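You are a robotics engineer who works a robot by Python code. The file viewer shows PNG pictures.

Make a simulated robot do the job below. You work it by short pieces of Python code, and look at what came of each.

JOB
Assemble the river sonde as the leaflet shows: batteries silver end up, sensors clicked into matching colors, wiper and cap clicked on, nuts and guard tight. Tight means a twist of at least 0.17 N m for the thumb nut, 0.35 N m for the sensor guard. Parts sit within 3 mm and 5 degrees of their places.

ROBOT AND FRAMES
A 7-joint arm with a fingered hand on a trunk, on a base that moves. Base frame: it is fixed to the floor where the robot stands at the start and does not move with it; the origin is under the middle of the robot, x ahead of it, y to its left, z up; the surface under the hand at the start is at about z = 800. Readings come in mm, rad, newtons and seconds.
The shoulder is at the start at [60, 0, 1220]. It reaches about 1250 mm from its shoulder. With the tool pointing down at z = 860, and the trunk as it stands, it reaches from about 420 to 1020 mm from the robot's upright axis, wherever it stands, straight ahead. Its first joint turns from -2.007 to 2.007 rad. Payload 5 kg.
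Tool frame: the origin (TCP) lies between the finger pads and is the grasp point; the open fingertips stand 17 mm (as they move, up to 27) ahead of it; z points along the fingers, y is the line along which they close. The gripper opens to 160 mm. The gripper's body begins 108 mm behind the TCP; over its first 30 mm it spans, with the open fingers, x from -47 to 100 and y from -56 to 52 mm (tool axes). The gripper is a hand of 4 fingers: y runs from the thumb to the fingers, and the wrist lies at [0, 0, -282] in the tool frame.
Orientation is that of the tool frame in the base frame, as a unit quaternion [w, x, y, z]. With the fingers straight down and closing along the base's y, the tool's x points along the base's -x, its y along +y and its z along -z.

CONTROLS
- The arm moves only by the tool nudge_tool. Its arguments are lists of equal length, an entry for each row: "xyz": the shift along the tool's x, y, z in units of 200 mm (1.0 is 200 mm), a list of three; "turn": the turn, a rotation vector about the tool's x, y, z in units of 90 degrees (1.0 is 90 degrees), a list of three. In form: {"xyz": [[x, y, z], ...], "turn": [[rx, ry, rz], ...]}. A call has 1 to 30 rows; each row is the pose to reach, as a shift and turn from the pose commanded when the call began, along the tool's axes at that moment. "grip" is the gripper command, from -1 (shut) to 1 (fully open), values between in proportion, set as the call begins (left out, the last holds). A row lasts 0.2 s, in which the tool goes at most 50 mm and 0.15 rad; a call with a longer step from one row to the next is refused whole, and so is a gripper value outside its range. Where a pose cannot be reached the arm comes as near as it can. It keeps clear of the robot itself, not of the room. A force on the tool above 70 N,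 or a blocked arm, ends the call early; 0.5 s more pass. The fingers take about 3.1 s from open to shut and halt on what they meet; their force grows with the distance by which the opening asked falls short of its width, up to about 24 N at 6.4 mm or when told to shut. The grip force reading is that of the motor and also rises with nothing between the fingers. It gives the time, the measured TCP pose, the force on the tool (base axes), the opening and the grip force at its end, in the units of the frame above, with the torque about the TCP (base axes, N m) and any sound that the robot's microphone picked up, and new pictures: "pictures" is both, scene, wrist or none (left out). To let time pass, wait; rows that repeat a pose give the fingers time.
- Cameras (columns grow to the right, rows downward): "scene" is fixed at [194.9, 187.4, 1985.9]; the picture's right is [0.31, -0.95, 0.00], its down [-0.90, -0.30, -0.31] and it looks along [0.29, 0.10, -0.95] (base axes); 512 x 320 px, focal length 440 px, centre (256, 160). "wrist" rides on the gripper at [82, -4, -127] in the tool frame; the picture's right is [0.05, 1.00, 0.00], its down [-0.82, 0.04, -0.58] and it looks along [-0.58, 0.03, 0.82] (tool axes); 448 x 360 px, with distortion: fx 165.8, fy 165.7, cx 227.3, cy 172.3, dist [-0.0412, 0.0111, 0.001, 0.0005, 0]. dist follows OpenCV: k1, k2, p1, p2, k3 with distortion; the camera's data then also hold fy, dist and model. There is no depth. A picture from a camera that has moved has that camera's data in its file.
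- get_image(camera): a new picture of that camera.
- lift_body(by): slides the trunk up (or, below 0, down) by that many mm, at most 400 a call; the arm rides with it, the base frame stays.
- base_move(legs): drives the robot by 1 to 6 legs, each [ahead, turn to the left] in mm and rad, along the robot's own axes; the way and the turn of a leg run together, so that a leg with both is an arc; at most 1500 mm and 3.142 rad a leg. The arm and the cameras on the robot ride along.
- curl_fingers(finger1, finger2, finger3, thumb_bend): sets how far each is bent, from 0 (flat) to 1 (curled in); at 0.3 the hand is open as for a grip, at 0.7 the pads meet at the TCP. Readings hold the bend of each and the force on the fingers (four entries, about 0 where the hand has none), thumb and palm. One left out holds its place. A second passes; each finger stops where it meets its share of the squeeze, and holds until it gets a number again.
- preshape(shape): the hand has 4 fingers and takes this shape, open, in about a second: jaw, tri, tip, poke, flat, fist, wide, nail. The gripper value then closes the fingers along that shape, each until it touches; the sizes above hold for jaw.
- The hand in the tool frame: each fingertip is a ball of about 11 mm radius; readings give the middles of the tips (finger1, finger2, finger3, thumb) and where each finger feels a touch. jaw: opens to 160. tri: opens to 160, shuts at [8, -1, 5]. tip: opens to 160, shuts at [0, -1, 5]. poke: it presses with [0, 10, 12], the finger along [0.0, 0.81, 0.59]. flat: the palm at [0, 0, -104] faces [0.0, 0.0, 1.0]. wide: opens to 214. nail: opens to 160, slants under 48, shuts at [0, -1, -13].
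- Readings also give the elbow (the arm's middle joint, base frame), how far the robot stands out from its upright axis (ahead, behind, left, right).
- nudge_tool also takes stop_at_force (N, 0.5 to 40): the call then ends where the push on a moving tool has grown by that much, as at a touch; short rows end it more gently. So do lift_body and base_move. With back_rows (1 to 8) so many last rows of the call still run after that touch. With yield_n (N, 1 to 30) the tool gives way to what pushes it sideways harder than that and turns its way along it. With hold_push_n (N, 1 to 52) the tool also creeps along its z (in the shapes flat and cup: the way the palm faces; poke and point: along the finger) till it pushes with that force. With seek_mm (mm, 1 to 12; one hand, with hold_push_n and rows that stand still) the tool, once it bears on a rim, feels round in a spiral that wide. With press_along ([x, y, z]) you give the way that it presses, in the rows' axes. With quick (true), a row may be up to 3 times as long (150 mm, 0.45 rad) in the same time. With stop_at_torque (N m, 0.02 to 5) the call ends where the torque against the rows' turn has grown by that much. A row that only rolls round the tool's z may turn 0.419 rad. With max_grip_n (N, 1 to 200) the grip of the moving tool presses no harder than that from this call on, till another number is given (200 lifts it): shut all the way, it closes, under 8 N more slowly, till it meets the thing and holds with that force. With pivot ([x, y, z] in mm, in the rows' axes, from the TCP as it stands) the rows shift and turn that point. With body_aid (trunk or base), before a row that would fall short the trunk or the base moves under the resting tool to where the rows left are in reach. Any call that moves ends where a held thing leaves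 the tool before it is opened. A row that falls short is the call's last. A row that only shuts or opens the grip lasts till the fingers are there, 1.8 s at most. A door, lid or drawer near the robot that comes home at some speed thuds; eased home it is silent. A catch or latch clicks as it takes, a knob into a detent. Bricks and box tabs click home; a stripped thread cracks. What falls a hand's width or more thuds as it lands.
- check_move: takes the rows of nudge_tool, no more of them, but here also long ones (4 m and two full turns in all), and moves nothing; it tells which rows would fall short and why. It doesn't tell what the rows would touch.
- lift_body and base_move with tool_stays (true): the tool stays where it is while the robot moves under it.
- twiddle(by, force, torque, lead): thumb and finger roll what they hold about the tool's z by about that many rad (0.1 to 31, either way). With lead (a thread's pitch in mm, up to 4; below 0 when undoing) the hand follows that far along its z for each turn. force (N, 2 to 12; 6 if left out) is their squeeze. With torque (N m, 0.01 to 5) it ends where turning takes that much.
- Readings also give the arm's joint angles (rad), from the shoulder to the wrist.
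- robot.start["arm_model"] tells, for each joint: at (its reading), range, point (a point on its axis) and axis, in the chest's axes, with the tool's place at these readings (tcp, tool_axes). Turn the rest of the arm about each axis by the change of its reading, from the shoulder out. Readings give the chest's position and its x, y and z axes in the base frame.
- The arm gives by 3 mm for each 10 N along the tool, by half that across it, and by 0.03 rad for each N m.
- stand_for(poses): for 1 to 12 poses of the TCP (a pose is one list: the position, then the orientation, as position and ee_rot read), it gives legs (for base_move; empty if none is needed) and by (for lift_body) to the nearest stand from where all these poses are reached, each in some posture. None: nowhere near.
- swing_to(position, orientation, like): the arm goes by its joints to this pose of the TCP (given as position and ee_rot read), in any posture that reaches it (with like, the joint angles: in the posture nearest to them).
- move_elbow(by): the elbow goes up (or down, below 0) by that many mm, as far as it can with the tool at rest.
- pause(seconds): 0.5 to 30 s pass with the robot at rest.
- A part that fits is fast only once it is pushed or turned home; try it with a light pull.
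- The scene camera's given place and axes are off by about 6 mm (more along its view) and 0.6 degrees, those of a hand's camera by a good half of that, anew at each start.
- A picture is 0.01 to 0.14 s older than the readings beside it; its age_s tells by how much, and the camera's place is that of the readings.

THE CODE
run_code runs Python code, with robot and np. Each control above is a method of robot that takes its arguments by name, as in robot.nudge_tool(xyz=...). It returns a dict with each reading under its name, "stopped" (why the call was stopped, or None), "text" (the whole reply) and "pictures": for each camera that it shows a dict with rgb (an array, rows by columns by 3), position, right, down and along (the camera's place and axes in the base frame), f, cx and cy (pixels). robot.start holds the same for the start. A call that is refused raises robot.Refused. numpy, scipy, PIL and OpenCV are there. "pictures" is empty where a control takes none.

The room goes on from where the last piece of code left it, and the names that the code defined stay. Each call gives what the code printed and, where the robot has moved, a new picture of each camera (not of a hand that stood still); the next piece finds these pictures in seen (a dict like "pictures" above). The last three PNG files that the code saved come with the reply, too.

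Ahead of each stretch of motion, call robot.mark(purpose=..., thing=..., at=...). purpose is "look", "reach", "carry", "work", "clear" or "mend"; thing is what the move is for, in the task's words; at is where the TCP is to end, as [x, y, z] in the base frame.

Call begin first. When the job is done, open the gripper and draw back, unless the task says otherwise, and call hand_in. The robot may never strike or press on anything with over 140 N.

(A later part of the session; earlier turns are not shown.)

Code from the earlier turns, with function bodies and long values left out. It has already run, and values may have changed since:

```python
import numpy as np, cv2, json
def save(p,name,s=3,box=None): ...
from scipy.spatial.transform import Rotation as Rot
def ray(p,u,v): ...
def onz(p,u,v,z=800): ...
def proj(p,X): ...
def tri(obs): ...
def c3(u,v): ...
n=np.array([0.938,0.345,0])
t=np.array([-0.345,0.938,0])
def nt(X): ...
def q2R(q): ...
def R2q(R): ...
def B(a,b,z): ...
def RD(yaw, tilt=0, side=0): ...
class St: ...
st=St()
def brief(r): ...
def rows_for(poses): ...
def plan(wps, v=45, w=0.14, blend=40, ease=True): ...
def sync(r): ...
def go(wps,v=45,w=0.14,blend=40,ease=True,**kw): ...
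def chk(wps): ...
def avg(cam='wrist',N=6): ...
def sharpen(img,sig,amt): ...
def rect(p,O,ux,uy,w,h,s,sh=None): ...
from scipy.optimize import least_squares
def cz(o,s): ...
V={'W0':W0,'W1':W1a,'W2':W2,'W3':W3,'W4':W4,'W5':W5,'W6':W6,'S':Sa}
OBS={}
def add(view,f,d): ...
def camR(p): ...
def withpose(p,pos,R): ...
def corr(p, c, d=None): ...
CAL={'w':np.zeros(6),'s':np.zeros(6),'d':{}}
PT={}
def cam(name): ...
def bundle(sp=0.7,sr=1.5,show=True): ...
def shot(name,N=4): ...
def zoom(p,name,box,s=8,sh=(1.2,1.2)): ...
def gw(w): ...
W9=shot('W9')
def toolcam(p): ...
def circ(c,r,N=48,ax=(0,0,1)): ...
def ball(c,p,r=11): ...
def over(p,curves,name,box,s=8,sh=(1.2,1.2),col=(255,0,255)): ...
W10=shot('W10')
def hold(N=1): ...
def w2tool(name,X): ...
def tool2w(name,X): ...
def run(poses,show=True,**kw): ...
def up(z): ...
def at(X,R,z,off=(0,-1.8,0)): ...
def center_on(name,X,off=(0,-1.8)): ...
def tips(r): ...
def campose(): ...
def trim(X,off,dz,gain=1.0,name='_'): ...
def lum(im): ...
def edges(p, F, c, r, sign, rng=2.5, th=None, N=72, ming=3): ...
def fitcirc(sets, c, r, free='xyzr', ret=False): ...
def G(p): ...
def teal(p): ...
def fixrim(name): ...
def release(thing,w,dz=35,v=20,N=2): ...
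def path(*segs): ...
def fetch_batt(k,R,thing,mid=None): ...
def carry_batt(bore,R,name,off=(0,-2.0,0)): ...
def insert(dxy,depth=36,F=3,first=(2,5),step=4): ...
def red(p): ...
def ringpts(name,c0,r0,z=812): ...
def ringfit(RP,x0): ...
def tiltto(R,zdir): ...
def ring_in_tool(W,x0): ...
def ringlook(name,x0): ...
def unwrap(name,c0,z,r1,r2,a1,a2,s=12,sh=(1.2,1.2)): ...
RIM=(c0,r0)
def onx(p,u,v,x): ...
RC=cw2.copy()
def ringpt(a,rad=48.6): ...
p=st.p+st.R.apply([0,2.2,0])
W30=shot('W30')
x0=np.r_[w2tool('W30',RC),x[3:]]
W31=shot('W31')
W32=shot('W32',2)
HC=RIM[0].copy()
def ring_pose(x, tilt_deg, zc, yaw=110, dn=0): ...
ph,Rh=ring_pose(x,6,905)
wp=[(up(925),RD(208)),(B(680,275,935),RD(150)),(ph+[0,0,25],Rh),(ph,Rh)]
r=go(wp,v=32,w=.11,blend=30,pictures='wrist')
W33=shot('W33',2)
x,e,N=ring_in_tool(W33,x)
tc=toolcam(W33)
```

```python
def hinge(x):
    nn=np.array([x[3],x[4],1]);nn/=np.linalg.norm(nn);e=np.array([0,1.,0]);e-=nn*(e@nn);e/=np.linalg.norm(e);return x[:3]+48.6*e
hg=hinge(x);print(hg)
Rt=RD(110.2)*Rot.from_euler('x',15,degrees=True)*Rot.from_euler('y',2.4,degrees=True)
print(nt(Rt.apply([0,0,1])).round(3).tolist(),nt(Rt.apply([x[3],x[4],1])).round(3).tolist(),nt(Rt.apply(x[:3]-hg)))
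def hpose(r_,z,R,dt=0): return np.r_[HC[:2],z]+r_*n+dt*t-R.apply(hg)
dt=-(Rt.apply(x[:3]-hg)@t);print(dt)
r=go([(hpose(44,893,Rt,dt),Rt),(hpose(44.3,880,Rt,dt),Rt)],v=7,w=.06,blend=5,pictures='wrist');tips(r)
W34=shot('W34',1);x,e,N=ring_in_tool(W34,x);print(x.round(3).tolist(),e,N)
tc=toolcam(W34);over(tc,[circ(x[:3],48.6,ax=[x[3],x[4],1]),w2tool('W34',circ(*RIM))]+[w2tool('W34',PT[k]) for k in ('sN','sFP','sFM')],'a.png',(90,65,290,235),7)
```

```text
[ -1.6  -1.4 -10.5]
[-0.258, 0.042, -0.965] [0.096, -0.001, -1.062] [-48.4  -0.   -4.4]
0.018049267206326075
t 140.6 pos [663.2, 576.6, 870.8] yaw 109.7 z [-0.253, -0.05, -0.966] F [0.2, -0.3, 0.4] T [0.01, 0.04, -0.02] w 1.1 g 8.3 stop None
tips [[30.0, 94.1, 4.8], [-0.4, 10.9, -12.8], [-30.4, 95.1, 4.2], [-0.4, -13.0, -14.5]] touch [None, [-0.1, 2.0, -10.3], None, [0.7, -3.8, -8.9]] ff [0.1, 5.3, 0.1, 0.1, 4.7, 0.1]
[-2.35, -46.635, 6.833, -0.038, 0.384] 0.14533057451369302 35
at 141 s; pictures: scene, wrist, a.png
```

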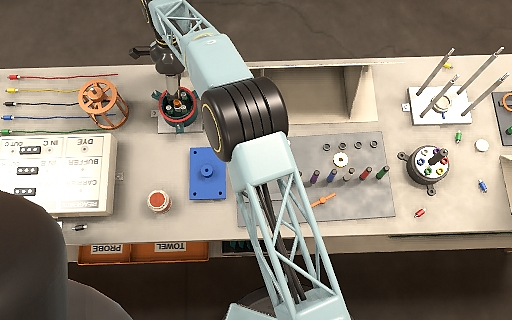

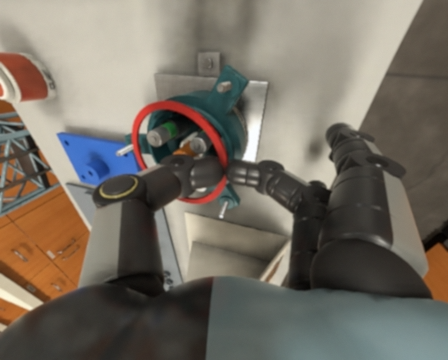

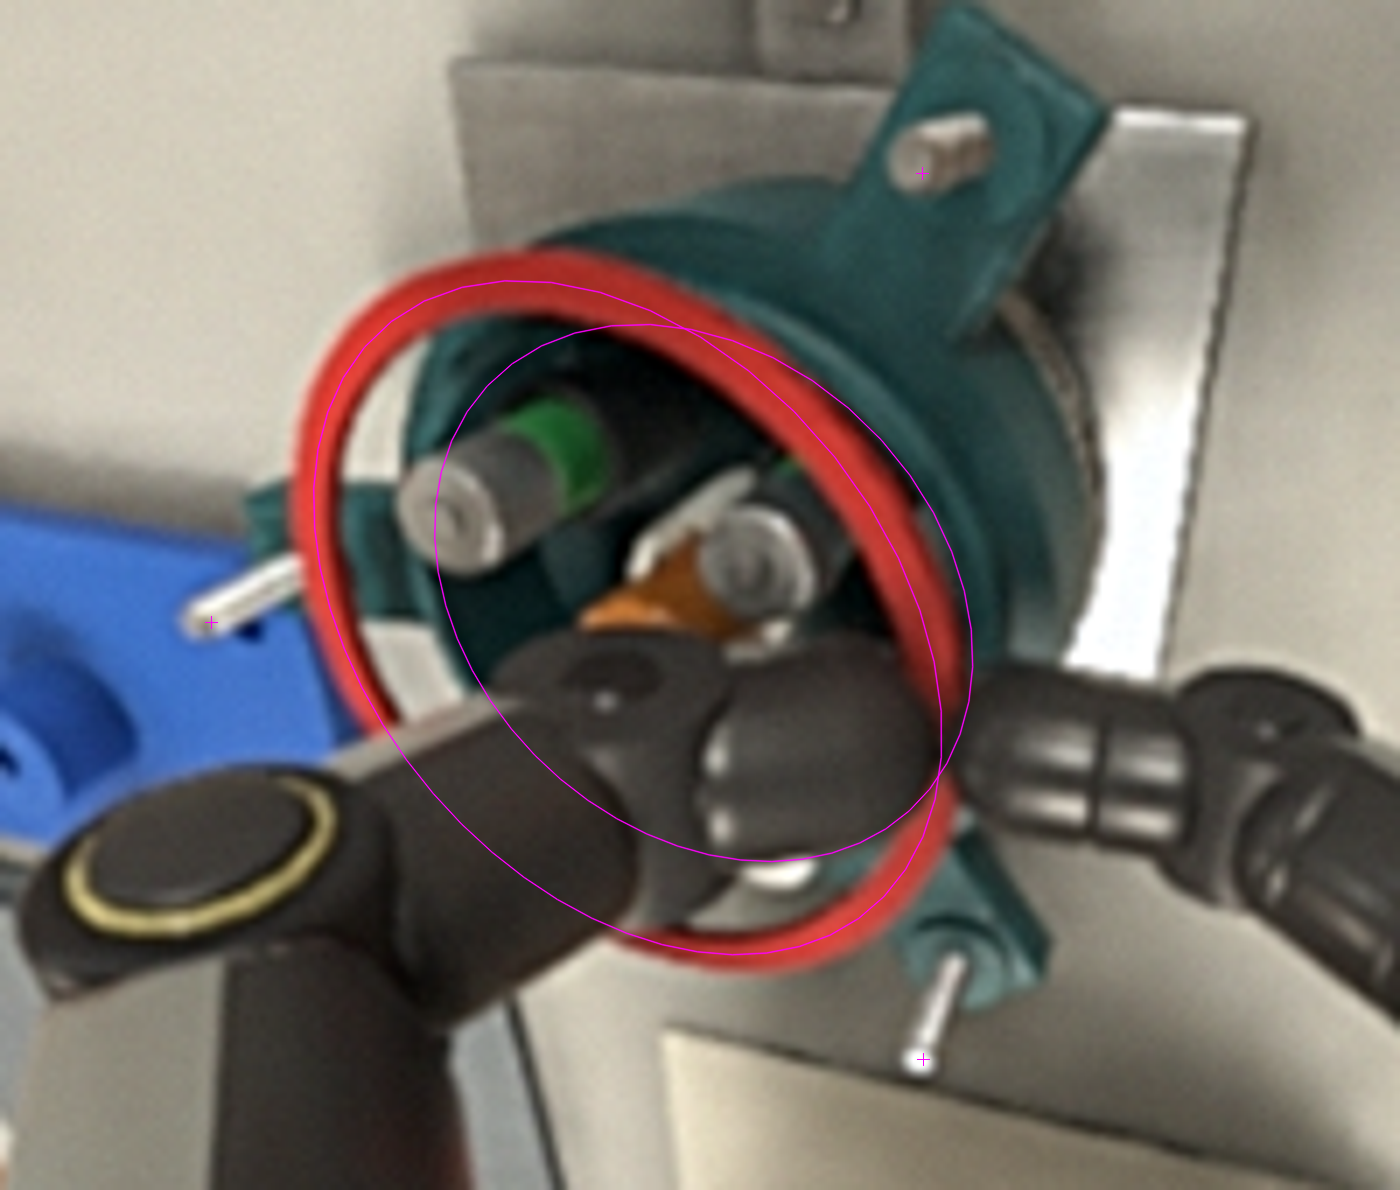

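```python
add('W34',cz((90,65),7),dict(sN=(201,620),sFP=(917,162),sFM=(920,1062),qFP=(975,138),qFM=(955,962),cNP=(452,62),cFP=(1252,122),stL=(663,1032)))
add('W33',cz((90,75),7),dict(sN=(186,524),sFP=(902,82),sFM=(901,867),cFP=(1112,42),hFP=(155,551),stL=(598,922)))
add('W14',cz((165,85),10),dict(sN=(53,423),bFM=(552,938),cNP=(652,-85)));OBS.pop(('W14','cNP'))
add('W15',cz((165,85),9),dict(sFM=(402,839),bNM=(312,243),bFP=(790,290)))
add('W16',cz((165,85),9),dict(sN=(955,318),bFP=(558,838)))
bundle(sp=0.9)
for k in ('sN','sFP','sFM','qN','qFP','qFM','tube','bNM','bFP'): print(k,nt(PT[k]))
c0,r0=RIM
for it in range(2):
    sets=[(cam(k),edges(cam(k),G(V[k]),c0,r0,+1)) for k in ('W4','W5','W6','W11','W15')]
    c0,r0,e,N=fitcirc(sets,c0,r0)
RIM=(c0,r0);HC=c0.copy();print(nt(c0),r0,e)
x,e,N=ring_in_tool(W34,x);hg=hinge(x)
def rel(X): return nt(X-np.r_[HC[:2],0])
print('ring centre',rel(tool2w('W34',x[:3])),'hinge',rel(tool2w('W34',hg)),'tcp dev',nt(tool2w('W34',[0,0,0])-st.p))
```

```text
S rms 0.18 [] None
W0 rms 0.29 [('cNM', [0.2, 0.7]), ('eN', [-0.5, 0.6]), ('pwht', [-0.9, -0.8])] [ 0.1 -0.1  0.5 -0.4  0.1 -1.7]
W1 rms 0.11 [] [-0.3  0.5  0.8  0.9  0.9 -0.4]
W11 rms 0.04 [] [-0.3  0.  -0.2  0.   0.2  0. ]
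W13 rms 0.13 [] [-0.1  0.   0.4 -0.4 -0.6  0.4]
W14 rms 0.15 [] [-0.7 -0.  -0.3 -0.   0.2 -0.6]
W15 rms 0.10 [] [ 0.5 -0.1 -0.6  0.1 -0.1 -0.3]
W16 rms 0.09 [] [ 0.5 -0.2  0.1  0.1 -0.4  0.2]
W19 rms 0.21 [] [-0.8  0.4 -0.5  0.8 -0.4 -0.2]
W3 rms 0.37 [('hFP', [0.7, -0.3]), ('sFP', [-0.9, -0.1])] [ 0.5 -0.2 -0.  -0.1 -0.6  0.5]
W33 rms 0.23 [] [-0.1  0.1  0.8  0.6  0.   1.8]
W34 rms 0.20 [] [ 0.5 -0.7 -0.7  0.4 -0.2  0.5]
W4 rms 0.20 [] [ 0.8  0.2 -0.  -1.2  0.4 -1.7]
W5 rms 0.21 [] [-0.1 -0.4 -0.2  0.6  0.2  0.8]
W6 rms 0.36 [('qFM', [1.3, -0.2]), ('sFM', [-0.4, 0.8]), ('stL', [-0.9, 0.4])] [-1.3 -0.2  0.2 -1.1 -0.1 -0.3]
W7 rms 0.16 [('yel', [-0.3, 0.6])] [ 0.  -0.3 -1.   0.2 -1.2 -0.3]
W8 rms 0.25 [('barR', [1.4, -0.0])] [0.5 0.3 0.7 0.5 2.3 1. ]
W9 rms 0.12 [] [ 0.4  0.6 -0.2  0.9  0.1 -0.1]
cw [ 1.7  1.9  2.1  1.  -1.4  0.1] [0.4 1.3 1.7 1.4 1.  1.2] cs [-3.4  1.3 -7.3 -5.   4.3  4.6]
sN [708.  305.5 877.8]
sFP [815.7 372.8 878. ]
sFM [820.1 251.5 878.7]
qN [707.9 305.5 856.3]
qFP [816.3 373.4 858.6]
qFM [820.3 253.1 858.2]
tube [779.6 311.  854.5]
bNM [759.7 291.1 859. ]
bFP [799.4 330.9 859.3]
[779.5 311.1 864.3] 40.837092759513844 0.2157030427371467
ring centre [ -6.1  -2.1 876. ] hinge [ 42.2  -2.1 881.3] tcp dev [-2.5 -1.8  0.4]
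at 141 s; pictures: none, as the robot has not moved
```

```python
p0=st.p.copy()
ps=[p0+a*n+b*t+[0,0,c] for a,b,c in ((2.5,1.1,-.5),(4.4,2.0,-1.5),(4.5,2.0,-4),(4.7,2.0,-6.5),(5.4,2.0,-8),(6.0,2.0,-9))]
r=run([(p,Rt) for p in ps],stop_at_force=3,pictures='wrist');tips(r)
W35=shot('W35',1);x,e,N=ring_in_tool(W35,x);print(x.round(3).tolist(),e,N)
tc=toolcam(W35);over(tc,[circ(x[:3],48.6,ax=[x[3],x[4],1]),w2tool('W35',circ(*RIM))]+[w2tool('W35',PT[k]) for k in ('sN','sFP','sFM')],'a.png',(90,65,290,235),7)
print('ring centre',rel(tool2w('W35',x[:3])),'hinge',rel(tool2w('W35',hinge(x))))
```

```text
t 142.8 pos [668.0, 581.0, 859.7] yaw 109.6 z [-0.254, -0.047, -0.966] F [-0.4, -1.5, 1.4] T [-0.01, 0.01, 0.03] w 0.0 g 4.1 stop stopped in row 6: the force on the tool changed by as much as was asked; the commanded pose now lies on the row's line, as far along as the tool got
tips [[30.5, 102.8, -0.2], [-0.2, 10.0, -12.3], [-30.8, 102.4, -0.1], [-0.1, -13.2, -14.5]] touch [None, [0.0, 1.7, -7.8], None, [3.0, -7.7, -6.4]] ff [0.0, 3.0, 0.1, 0.1, 6.2, 0.0]
[-2.464, -48.165, 7.116, -0.054, 0.317] 0.07682696924366184 34
ring centre [ -0.8   0.4 865.7] hinge [ 47.7   0.7 867.9]
at 143 s; pictures: scene, wrist, a.png
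```

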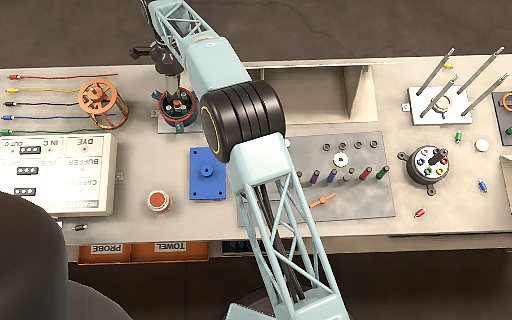

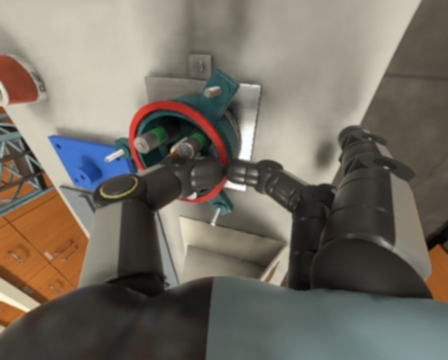

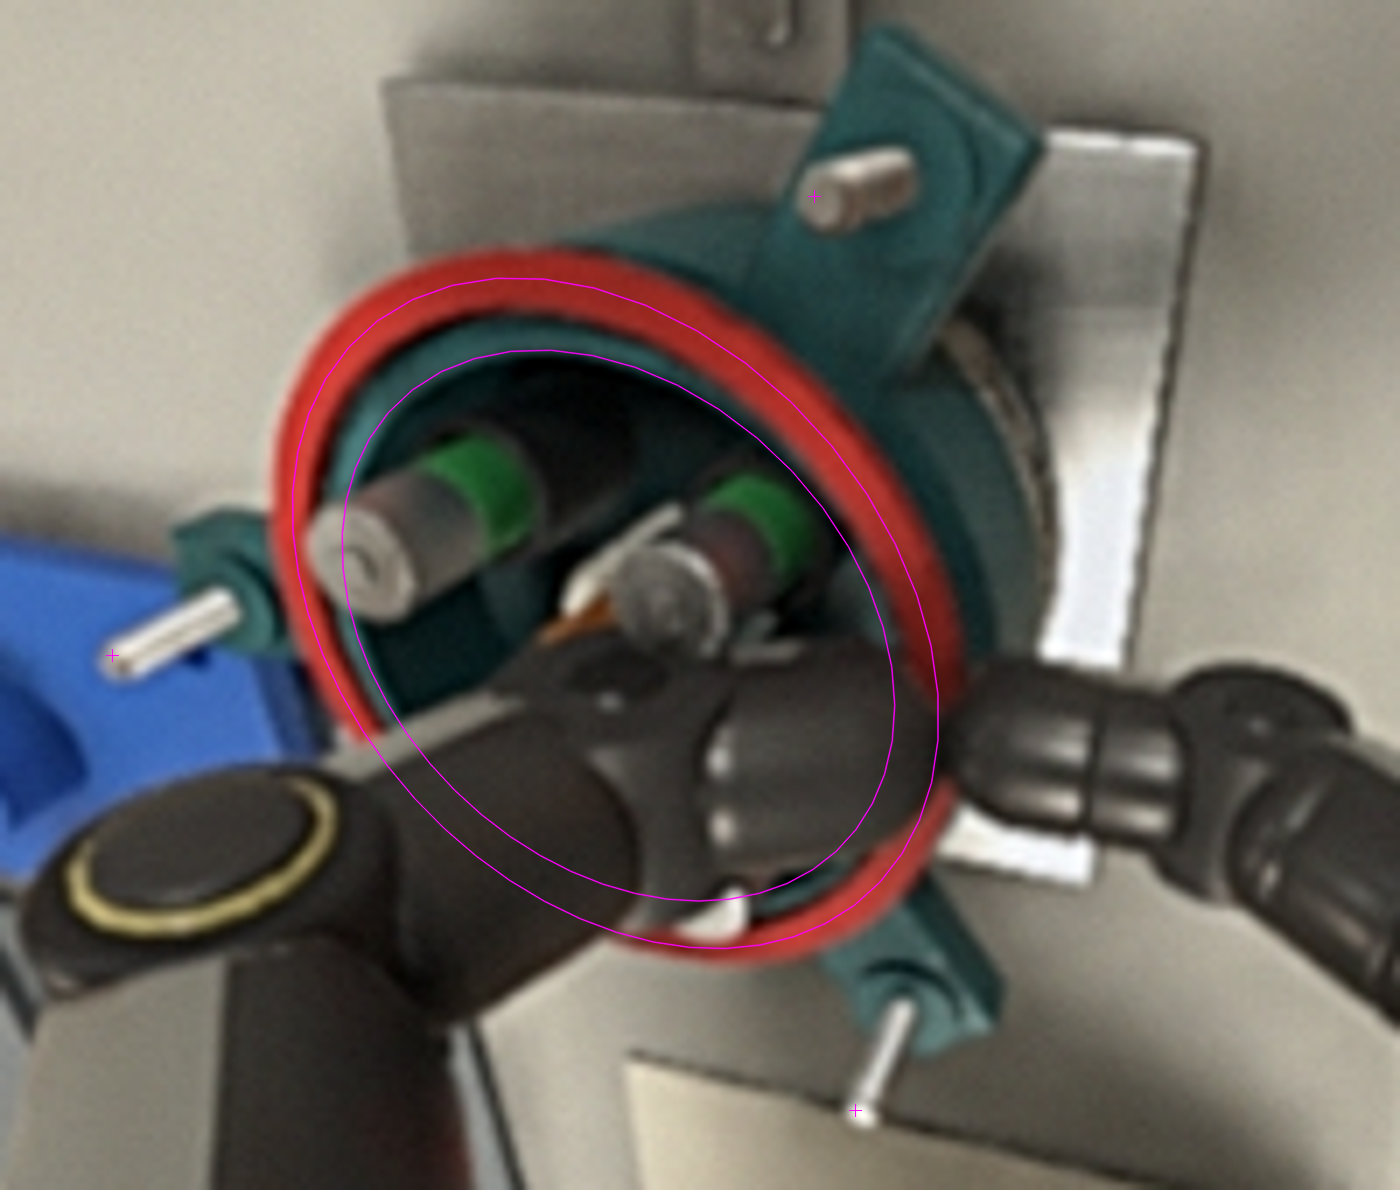

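```python
robot.mark(purpose='clear',thing='O-ring',at=(st.p+[0,0,50]).tolist())
p0=st.p.copy()
r=run([(p0+[0,0,z],Rt) for z in (0,0,0,1,4,10,20,32,44,50)],grip=gw(12),pictures='wrist');tips(r)
W36=shot('W36',2);x0=np.r_[w2tool('W36',np.r_[HC[:2],858]),-0.04,0.27];x,e,N=ring_in_tool(W36,x0);print(x.round(3).tolist(),e,N)
nw=-camR(cam('W36')).apply(camR(toolcam(W36)).inv().apply([x[3],x[4],1]))
print('ring centre',rel(tool2w('W36',x[:3])),nt(nw).round(3).tolist())
zoom(W36,'a.png',(120,70,290,220),8)
```

```text
t 146.2 pos [667.5, 581.9, 910.2] yaw 109.5 z [-0.253, -0.05, -0.966] F [-0.3, 0.8, 0.1] T [-0.01, -0.03, -0.02] w 12.1 g 0.0 stop None
tips [[29.8, 124.4, -15.5], [-0.3, 15.8, -10.7], [-29.3, 124.4, -15.6], [-0.2, -19.2, -14.4]] touch None ff [0.0, 0.0, 0.0, 0.1, 0.0, 0.1]
[-0.546, -26.83, 59.515, -1.227, -1.118] 0.0714350239234065 35
ring centre [  6.5   5.1 860.1] [1.346, 1.185, 0.731]
at 146 s; pictures: scene, wrist, a.png
```

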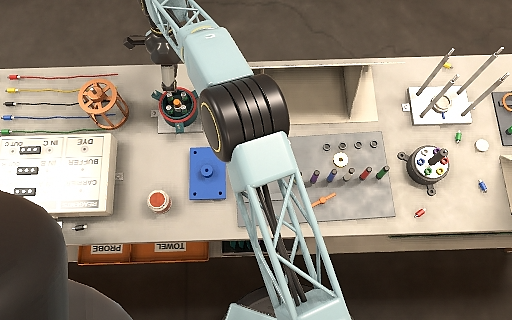

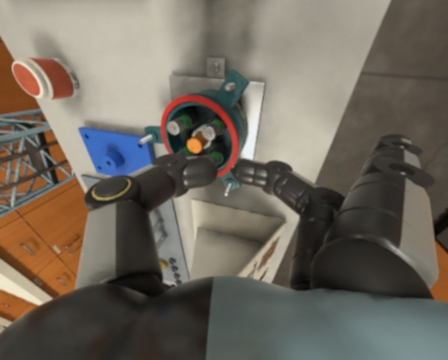

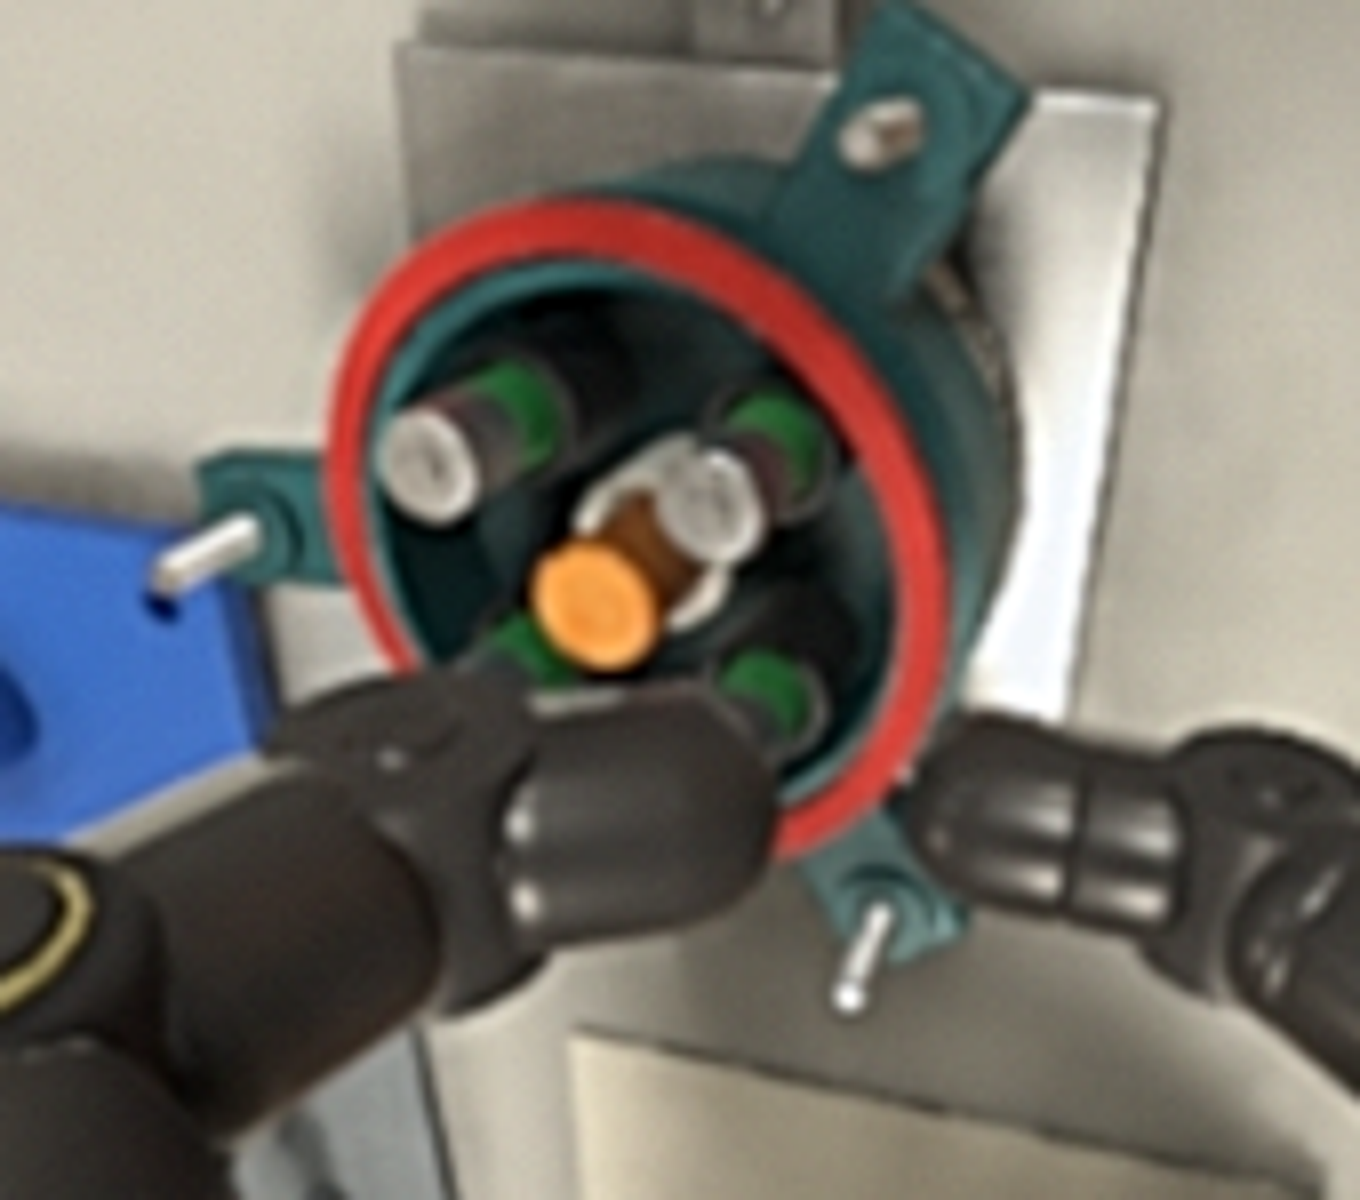

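```python
def fixpts(name,f,d):
    CAL['d'].pop(name,None)
    uv=np.array([f(*p) for p in d.values()]);X=np.array([PT[k] for k in d])
    def res(y): return np.r_[((proj(corr(V[name],CAL['w'],y),X)-uv)/.3).ravel(),y[:3]/.9,y[3:]/1.5]
    s=least_squares(res,np.zeros(6));CAL['d'][name]=s.x;print('fix',s.x,(s.fun[:-6]*.3).round(1))
fixpts('W36',cz((120,70),8),dict(sN=(166,573),sFP=(866,145),sFM=(849,996),cNP=(396,45),cFP=(1162,97),stL=(572,1034)))
def ringw(name,x0):
    x0=np.array(x0,float)
    for it in range(2):
        E=ringpts(name,x0[:3],48.6,x0[2]);E=E[E[:,3]>4.5];p=cam(name);o=p['position'];D=np.array([ray(p,u,v)[1] for u,v in E[:,:2]])
        def f(x):
            nn=np.array([0,0,1.])+x[3]*n+x[4]*t;nn/=np.linalg.norm(nn)
            return np.linalg.norm(o+D*(((x[:3]-o)@nn)/(D@nn))[:,None]-x[:3],axis=1)-48.6
        s=least_squares(f,x0,loss='cauchy',f_scale=.3,x_scale=[1,1,1,.02,.02]);x0=s.x
    print('ring',rel(x0[:3]),'normal',x0[3:].round(3).tolist(),np.median(np.abs(s.fun)),len(E));return x0
xr=ringw('W36',np.r_[HC[:2],864,-0.05,0])
over(cam('W36'),[circ(*RIM),circ(RIM[0],45),circ(xr[:3],45.6,ax=np.array([0,0,1.])+xr[3]*n+xr[4]*t)],'a.png',(150,85,250,185),12)
```

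```text
fix [-1.5 -0.3 -1.  -0.5 -0.1  0.5] [ 0.1  0.  -0.3 -0.5  0.1 -0.1  0.1  0.1 -0.1  0.5  0.1  0. ]
ring [ -2.5  -0.8 864.6] normal [-0.099, -0.024] 0.05190922983377888 26
at 146 s; pictures: a.png
```

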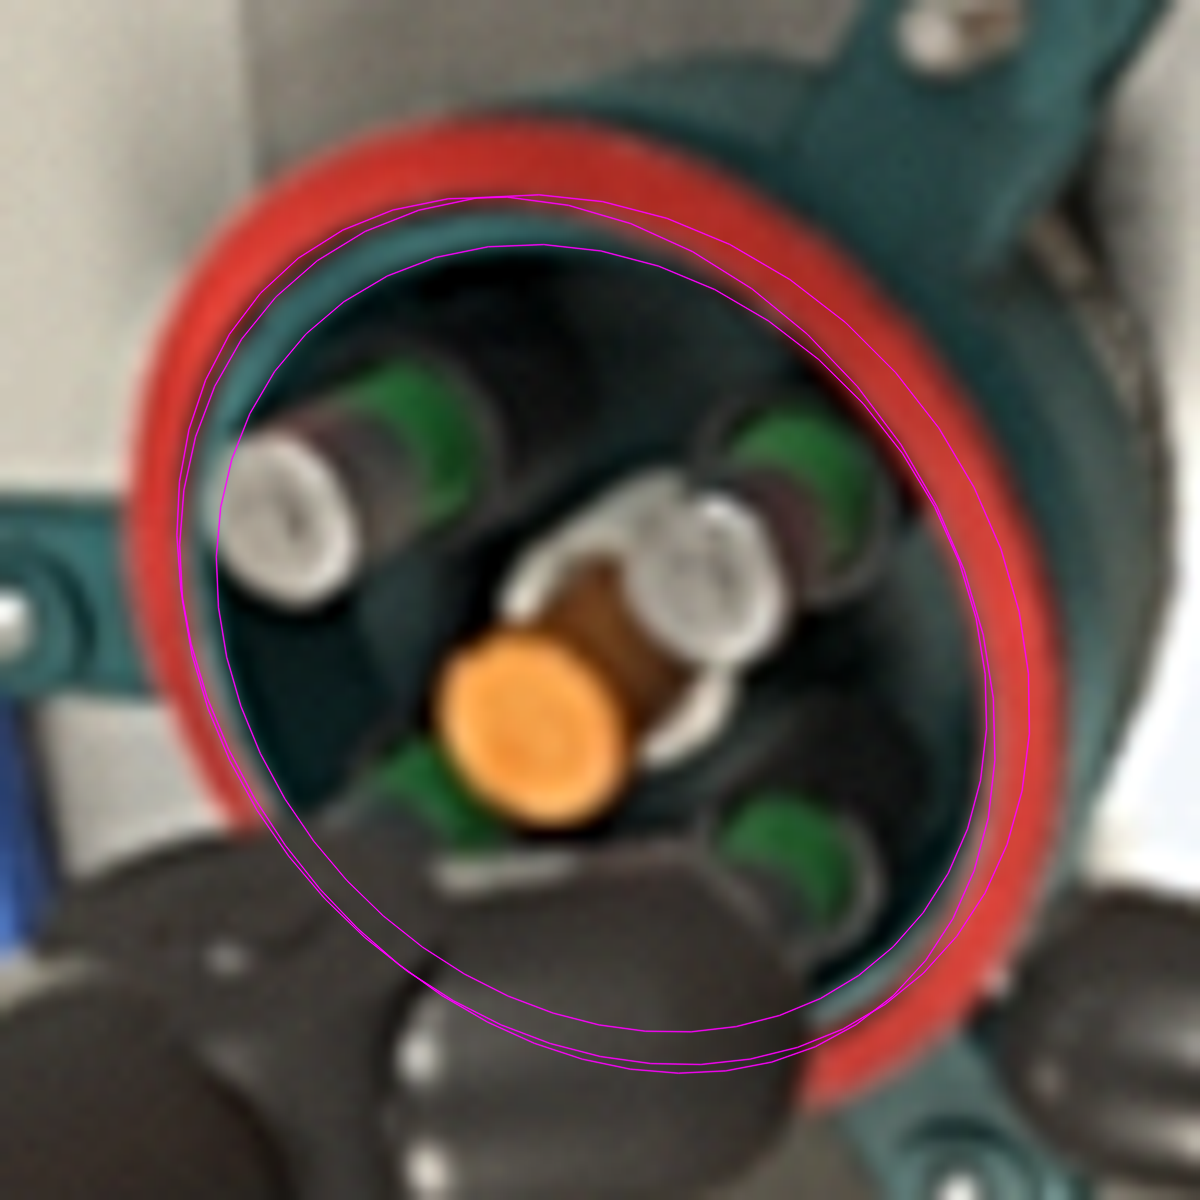

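```python
devs=[]
Rq=RD(142);yq=Rq.apply([0,1,0])
pq=np.r_[HC[:2],864]+2*yq
robot.mark(purpose='mend',thing='O-ring',at=(pq+8*yq).tolist())
r=run(path(([(np.r_[pq[:2],908],Rq)],dict(v=5,w=.06)),([(pq,Rq)],dict(v=12))),grip=gw(124),pictures='wrist');tips(r)
W37=shot('W37',2);zoom(W37,'a.png',(130,70,330,230),7);print(np.array(r['position'])-st.p)
print('housing in tool',w2tool('W37',HC))
```

```text
t 150.1 pos [625.8, 560.7, 863.1] yaw 141.9 z [0.003, 0.001, -1.0] F [-0.4, -0.8, -0.1] T [-0.01, -0.01, -0.02] w 121.6 g 0.1 stop None
tips [[29.8, 124.4, -15.5], [0.3, 71.9, 7.8], [-29.3, 124.4, -15.6], [-0.3, -74.9, 3.8]] touch None ff [0.0, 0.0, 0.0, 0.0, 0.0, 0.1]
[ 0.  -2.3 -0.9]
housing in tool [ 0.8 -0.3 -0.6]
at 150 s; pictures: scene, wrist, a.png
```

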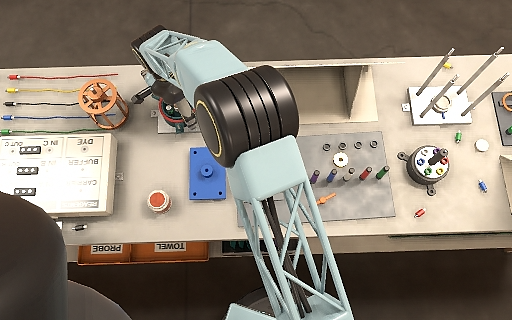

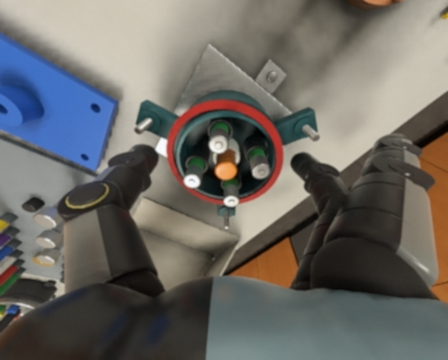

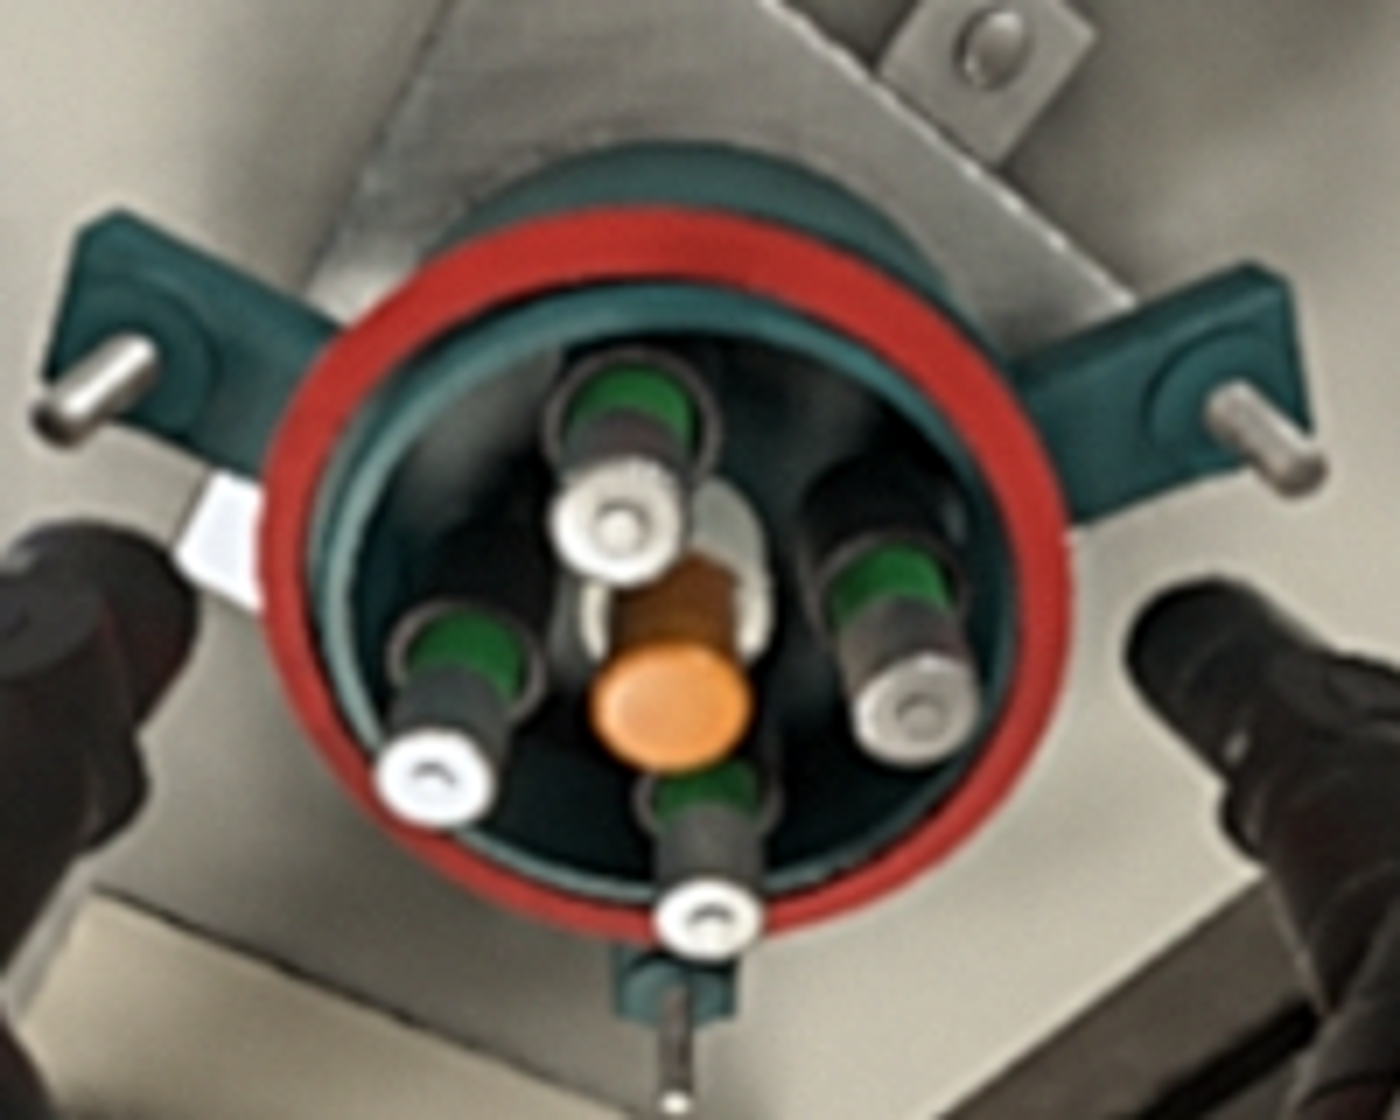

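```python
st.p=st.p+[-0.7,-2.2,0]
p0=st.p.copy()
r=run([(p0+yq*d,Rq) for d in (3,6,8,9.2,10.2,11,11.7,12.3)],stop_at_force=2.5,pictures='wrist');tips(r);print(r['text'].split('\n')[-3:])
W38=shot('W38',2);zoom(W38,'a.png',(120,70,320,230),7)
xr=ringw('W38',np.r_[HC[:2],861,-0.03,0])
```

```text
t 152.0 pos [632.2, 570.8, 863.5] yaw 141.9 z [0.003, 0.001, -1.0] F [1.2, 0.1, 0.6] T [-0.04, 0.06, -0.02] w 121.6 g 0.0 stop None
tips [[29.8, 124.4, -15.5], [0.3, 71.9, 7.8], [-29.3, 124.4, -15.6], [-0.3, -74.9, 3.8]] touch None ff [0.1, 0.1, 0.1, 0.0, 0.2, 0.0]
['stands out: [751.0, 310.0, 706.0, 350.0]', 'chest position: [-0.8, 0.5, 1221.5]', 'chest axes: [[1.0, 0.0, -0.0001], [0.0, 1.0, -0.0003], [0.0001, 0.0003, 1.0]]']
ring [  0.1   1.3 860.7] normal [-0.002, 0.05] 0.04293749972422489 21
at 152 s; pictures: scene, wrist, a.png
```

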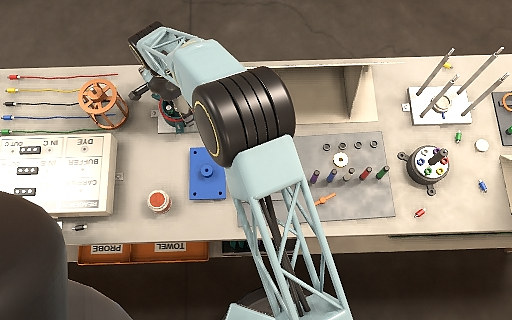

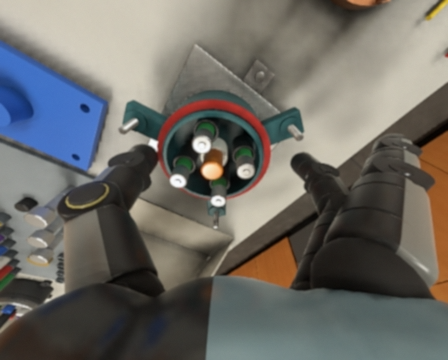

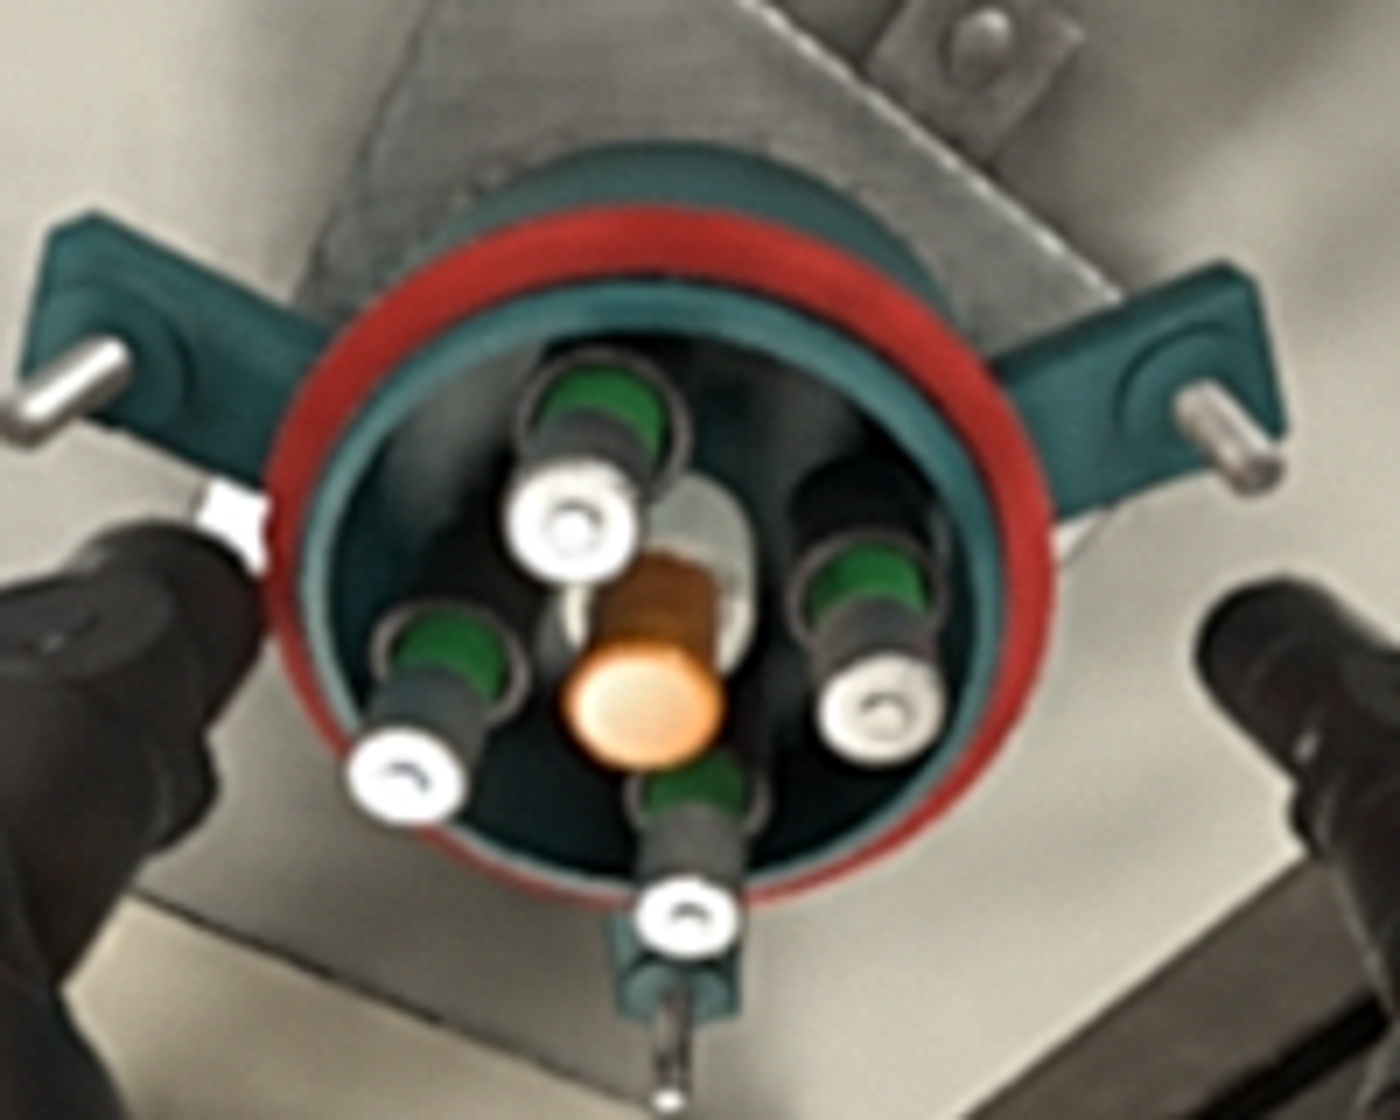

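```python
robot.mark(purpose='clear',thing='O-ring',at=(st.p-8*yq+[0,0,70]).tolist())
r=go([(st.p-7*yq+[0,0,2],Rq),(st.p-8*yq+[0,0,45],Rq),(B(755,305,945),RD(160))],v=22,blend=8,grip=1,pictures='wrist')
W39=shot('W39',2);print(fixrim('W39'),np.array(r['position'])-st.p);xr=ringw('W39',np.r_[HC[:2],859,0,0]);zoom(W39,'a.png',(170,90,280,200),9)
r=robot.preshape(shape='jaw')
robot.mark(purpose='reach',thing='sensor head',at=B(582,-379,850).tolist())
r=go([(B(650,200,965),RD(175)),(B(560,-330,985),RD(205))],pictures='wrist')
W40=shot('W40',2);print(np.array(r['position'])-st.p);zoom(W40,'b.png',(120,80,270,210),9)
```

```text
t 153.6 pos [605.1, 546.4, 944.8] yaw 160.1 z [0.005, 0.005, -1.0] F [-0.1, 0.2, 1.5] T [0.01, -0.01, -0.01] w 160.1 g 0.0 stop None
(array([-0. ,  1.6]), (0.15550790997660258, 68)) [ 2.1 -0.2 -0.2]
ring [ -0.3   0.8 862.4] normal [-0.006, 0.048] 0.06271597621449132 25
t 158.4 pos [637.4, -115.9, 983.7] yaw -155.0 z [0.003, 0.007, -1.0] F [0.2, -1.2, 0.5] T [-0.01, 0.04, 0.01] w 160.1 g 0.0 stop None
[-1.7  0.4 -1.3]
at 158 s; pictures: scene, wrist, a.png, b.png
```

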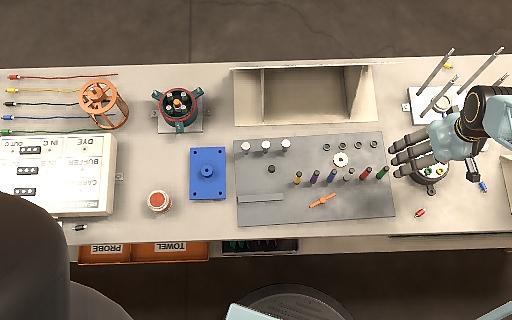

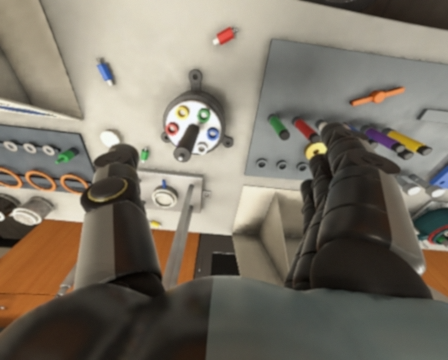

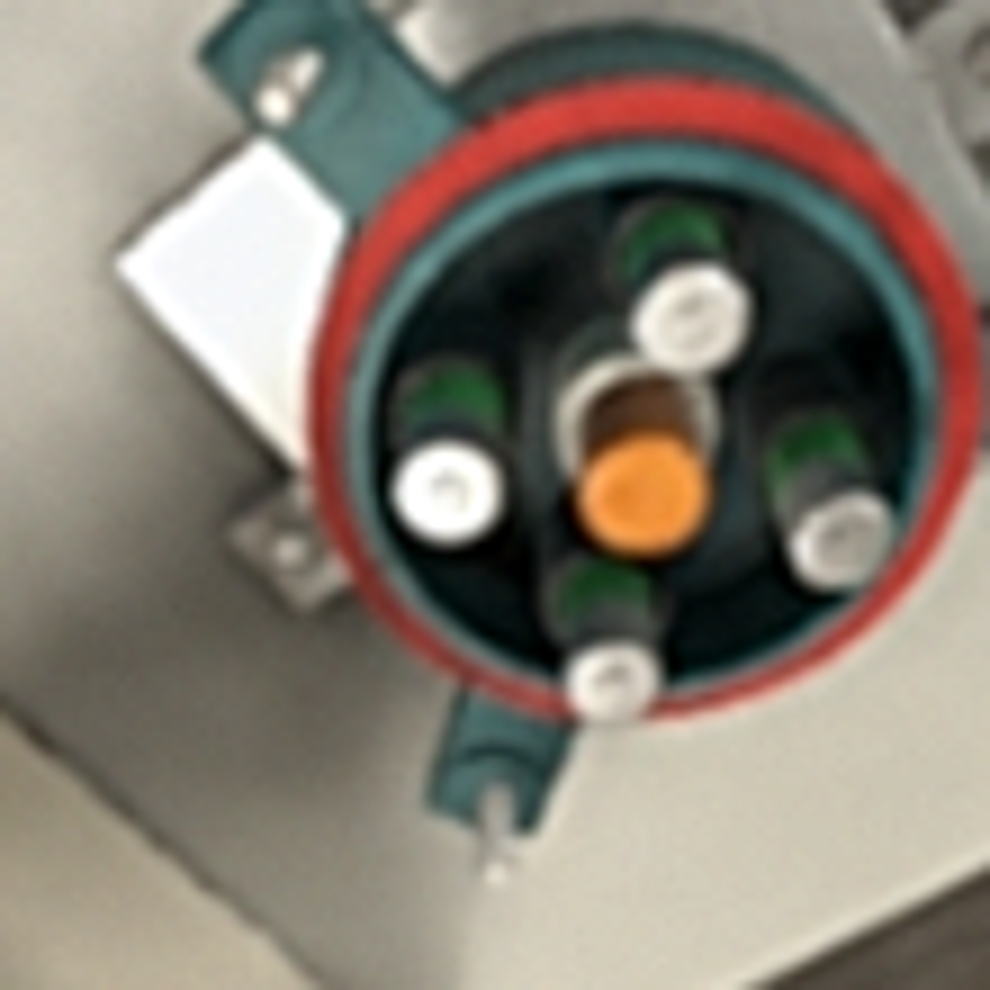

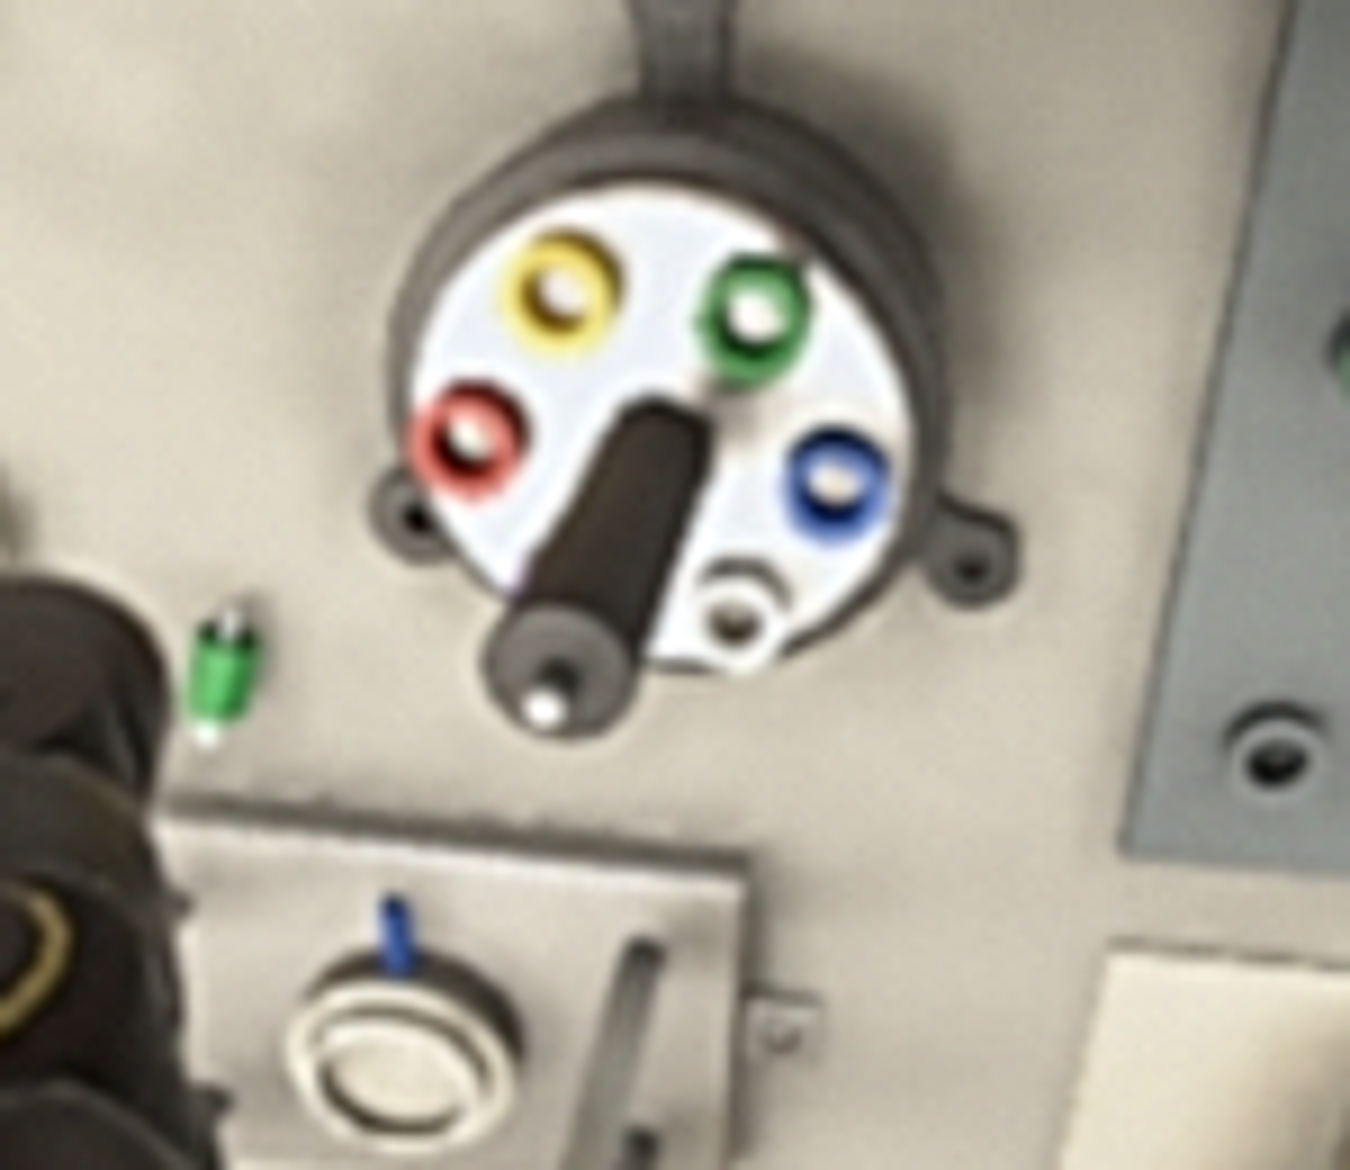

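```python
print(fixrim('W38'))
for k in ('W38','W39'):
    p=cam(k);F=red(V[k]);az=np.degrees(np.arctan2(*(nt(p['position']-HC)[[1,0]])))
    for z in (858,860,862):
        c=np.r_[HC[:2],z];E=edges(p,F,c,51.6,-1,rng=3.5,th=np.arange(0,360,20))
        print(k,round(az),z,{int(round(np.degrees(a))):round(float(np.linalg.norm((onz(p,u,v,z)-c)[:2])),1) for u,v,g,a in E})
zoom(W10,'a.png',(0,25,160,210),7);zoom(W9,'b.png',(60,90,200,260),7);zoom(W40,'c.png',(140,55,300,185),9)
```

```text
(array([ 0.5, -0.6]), (0.15524485511593156, 72))
W38 115 858 {0: 52.7, 20: 52.2, 40: 52.3, 60: 52.5, 80: 52.3, 100: 52.4, 120: 52.1, 140: 51.7, 160: 51.3, 180: 51.4, 200: 50.7, 220: 51.5, 240: 52.4, 260: 53.4, 280: 54.1, 320: 54.0, 340: 53.2}
W38 115 860 {0: 51.3, 20: 51.4, 40: 51.8, 60: 52.4, 80: 52.5, 100: 52.7, 120: 52.5, 140: 52.0, 160: 51.4, 180: 51.1, 200: 50.0, 220: 50.5, 240: 51.1, 260: 51.6, 280: 52.2, 320: 52.0, 340: 51.4}
W38 115 862 {0: 49.9, 20: 50.4, 40: 51.3, 60: 52.2, 80: 52.8, 100: 53.1, 120: 52.9, 140: 52.3, 160: 51.4, 180: 50.9, 200: 49.4, 220: 49.4, 240: 49.7, 260: 49.8, 280: 50.1, 320: 50.1, 340: 49.8}
W39 154 858 {0: 53.8, 20: 53.3, 40: 52.6, 60: 53.1, 80: 52.6, 100: 52.0, 120: 52.0, 140: 52.0, 160: 52.0, 180: 51.5, 200: 51.3, 220: 50.8, 240: 51.6, 260: 52.2, 280: 53.1, 300: 53.4, 340: 53.7}
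W39 154 860 {0: 52.5, 20: 52.1, 40: 51.7, 60: 52.5, 80: 52.3, 100: 52.0, 120: 52.2, 140: 52.4, 160: 52.4, 180: 51.8, 200: 51.4, 220: 50.8, 240: 51.3, 260: 51.6, 280: 52.1, 300: 52.3, 340: 52.3}
W39 154 862 {0: 51.0, 20: 50.9, 40: 50.8, 60: 52.0, 80: 52.1, 100: 52.1, 120: 52.5, 140: 52.8, 160: 52.8, 180: 52.0, 200: 51.6, 220: 50.7, 240: 50.9, 260: 51.0, 280: 51.1, 300: 51.0, 340: 50.8}
at 158 s; pictures: a.png, b.png, c.png
```

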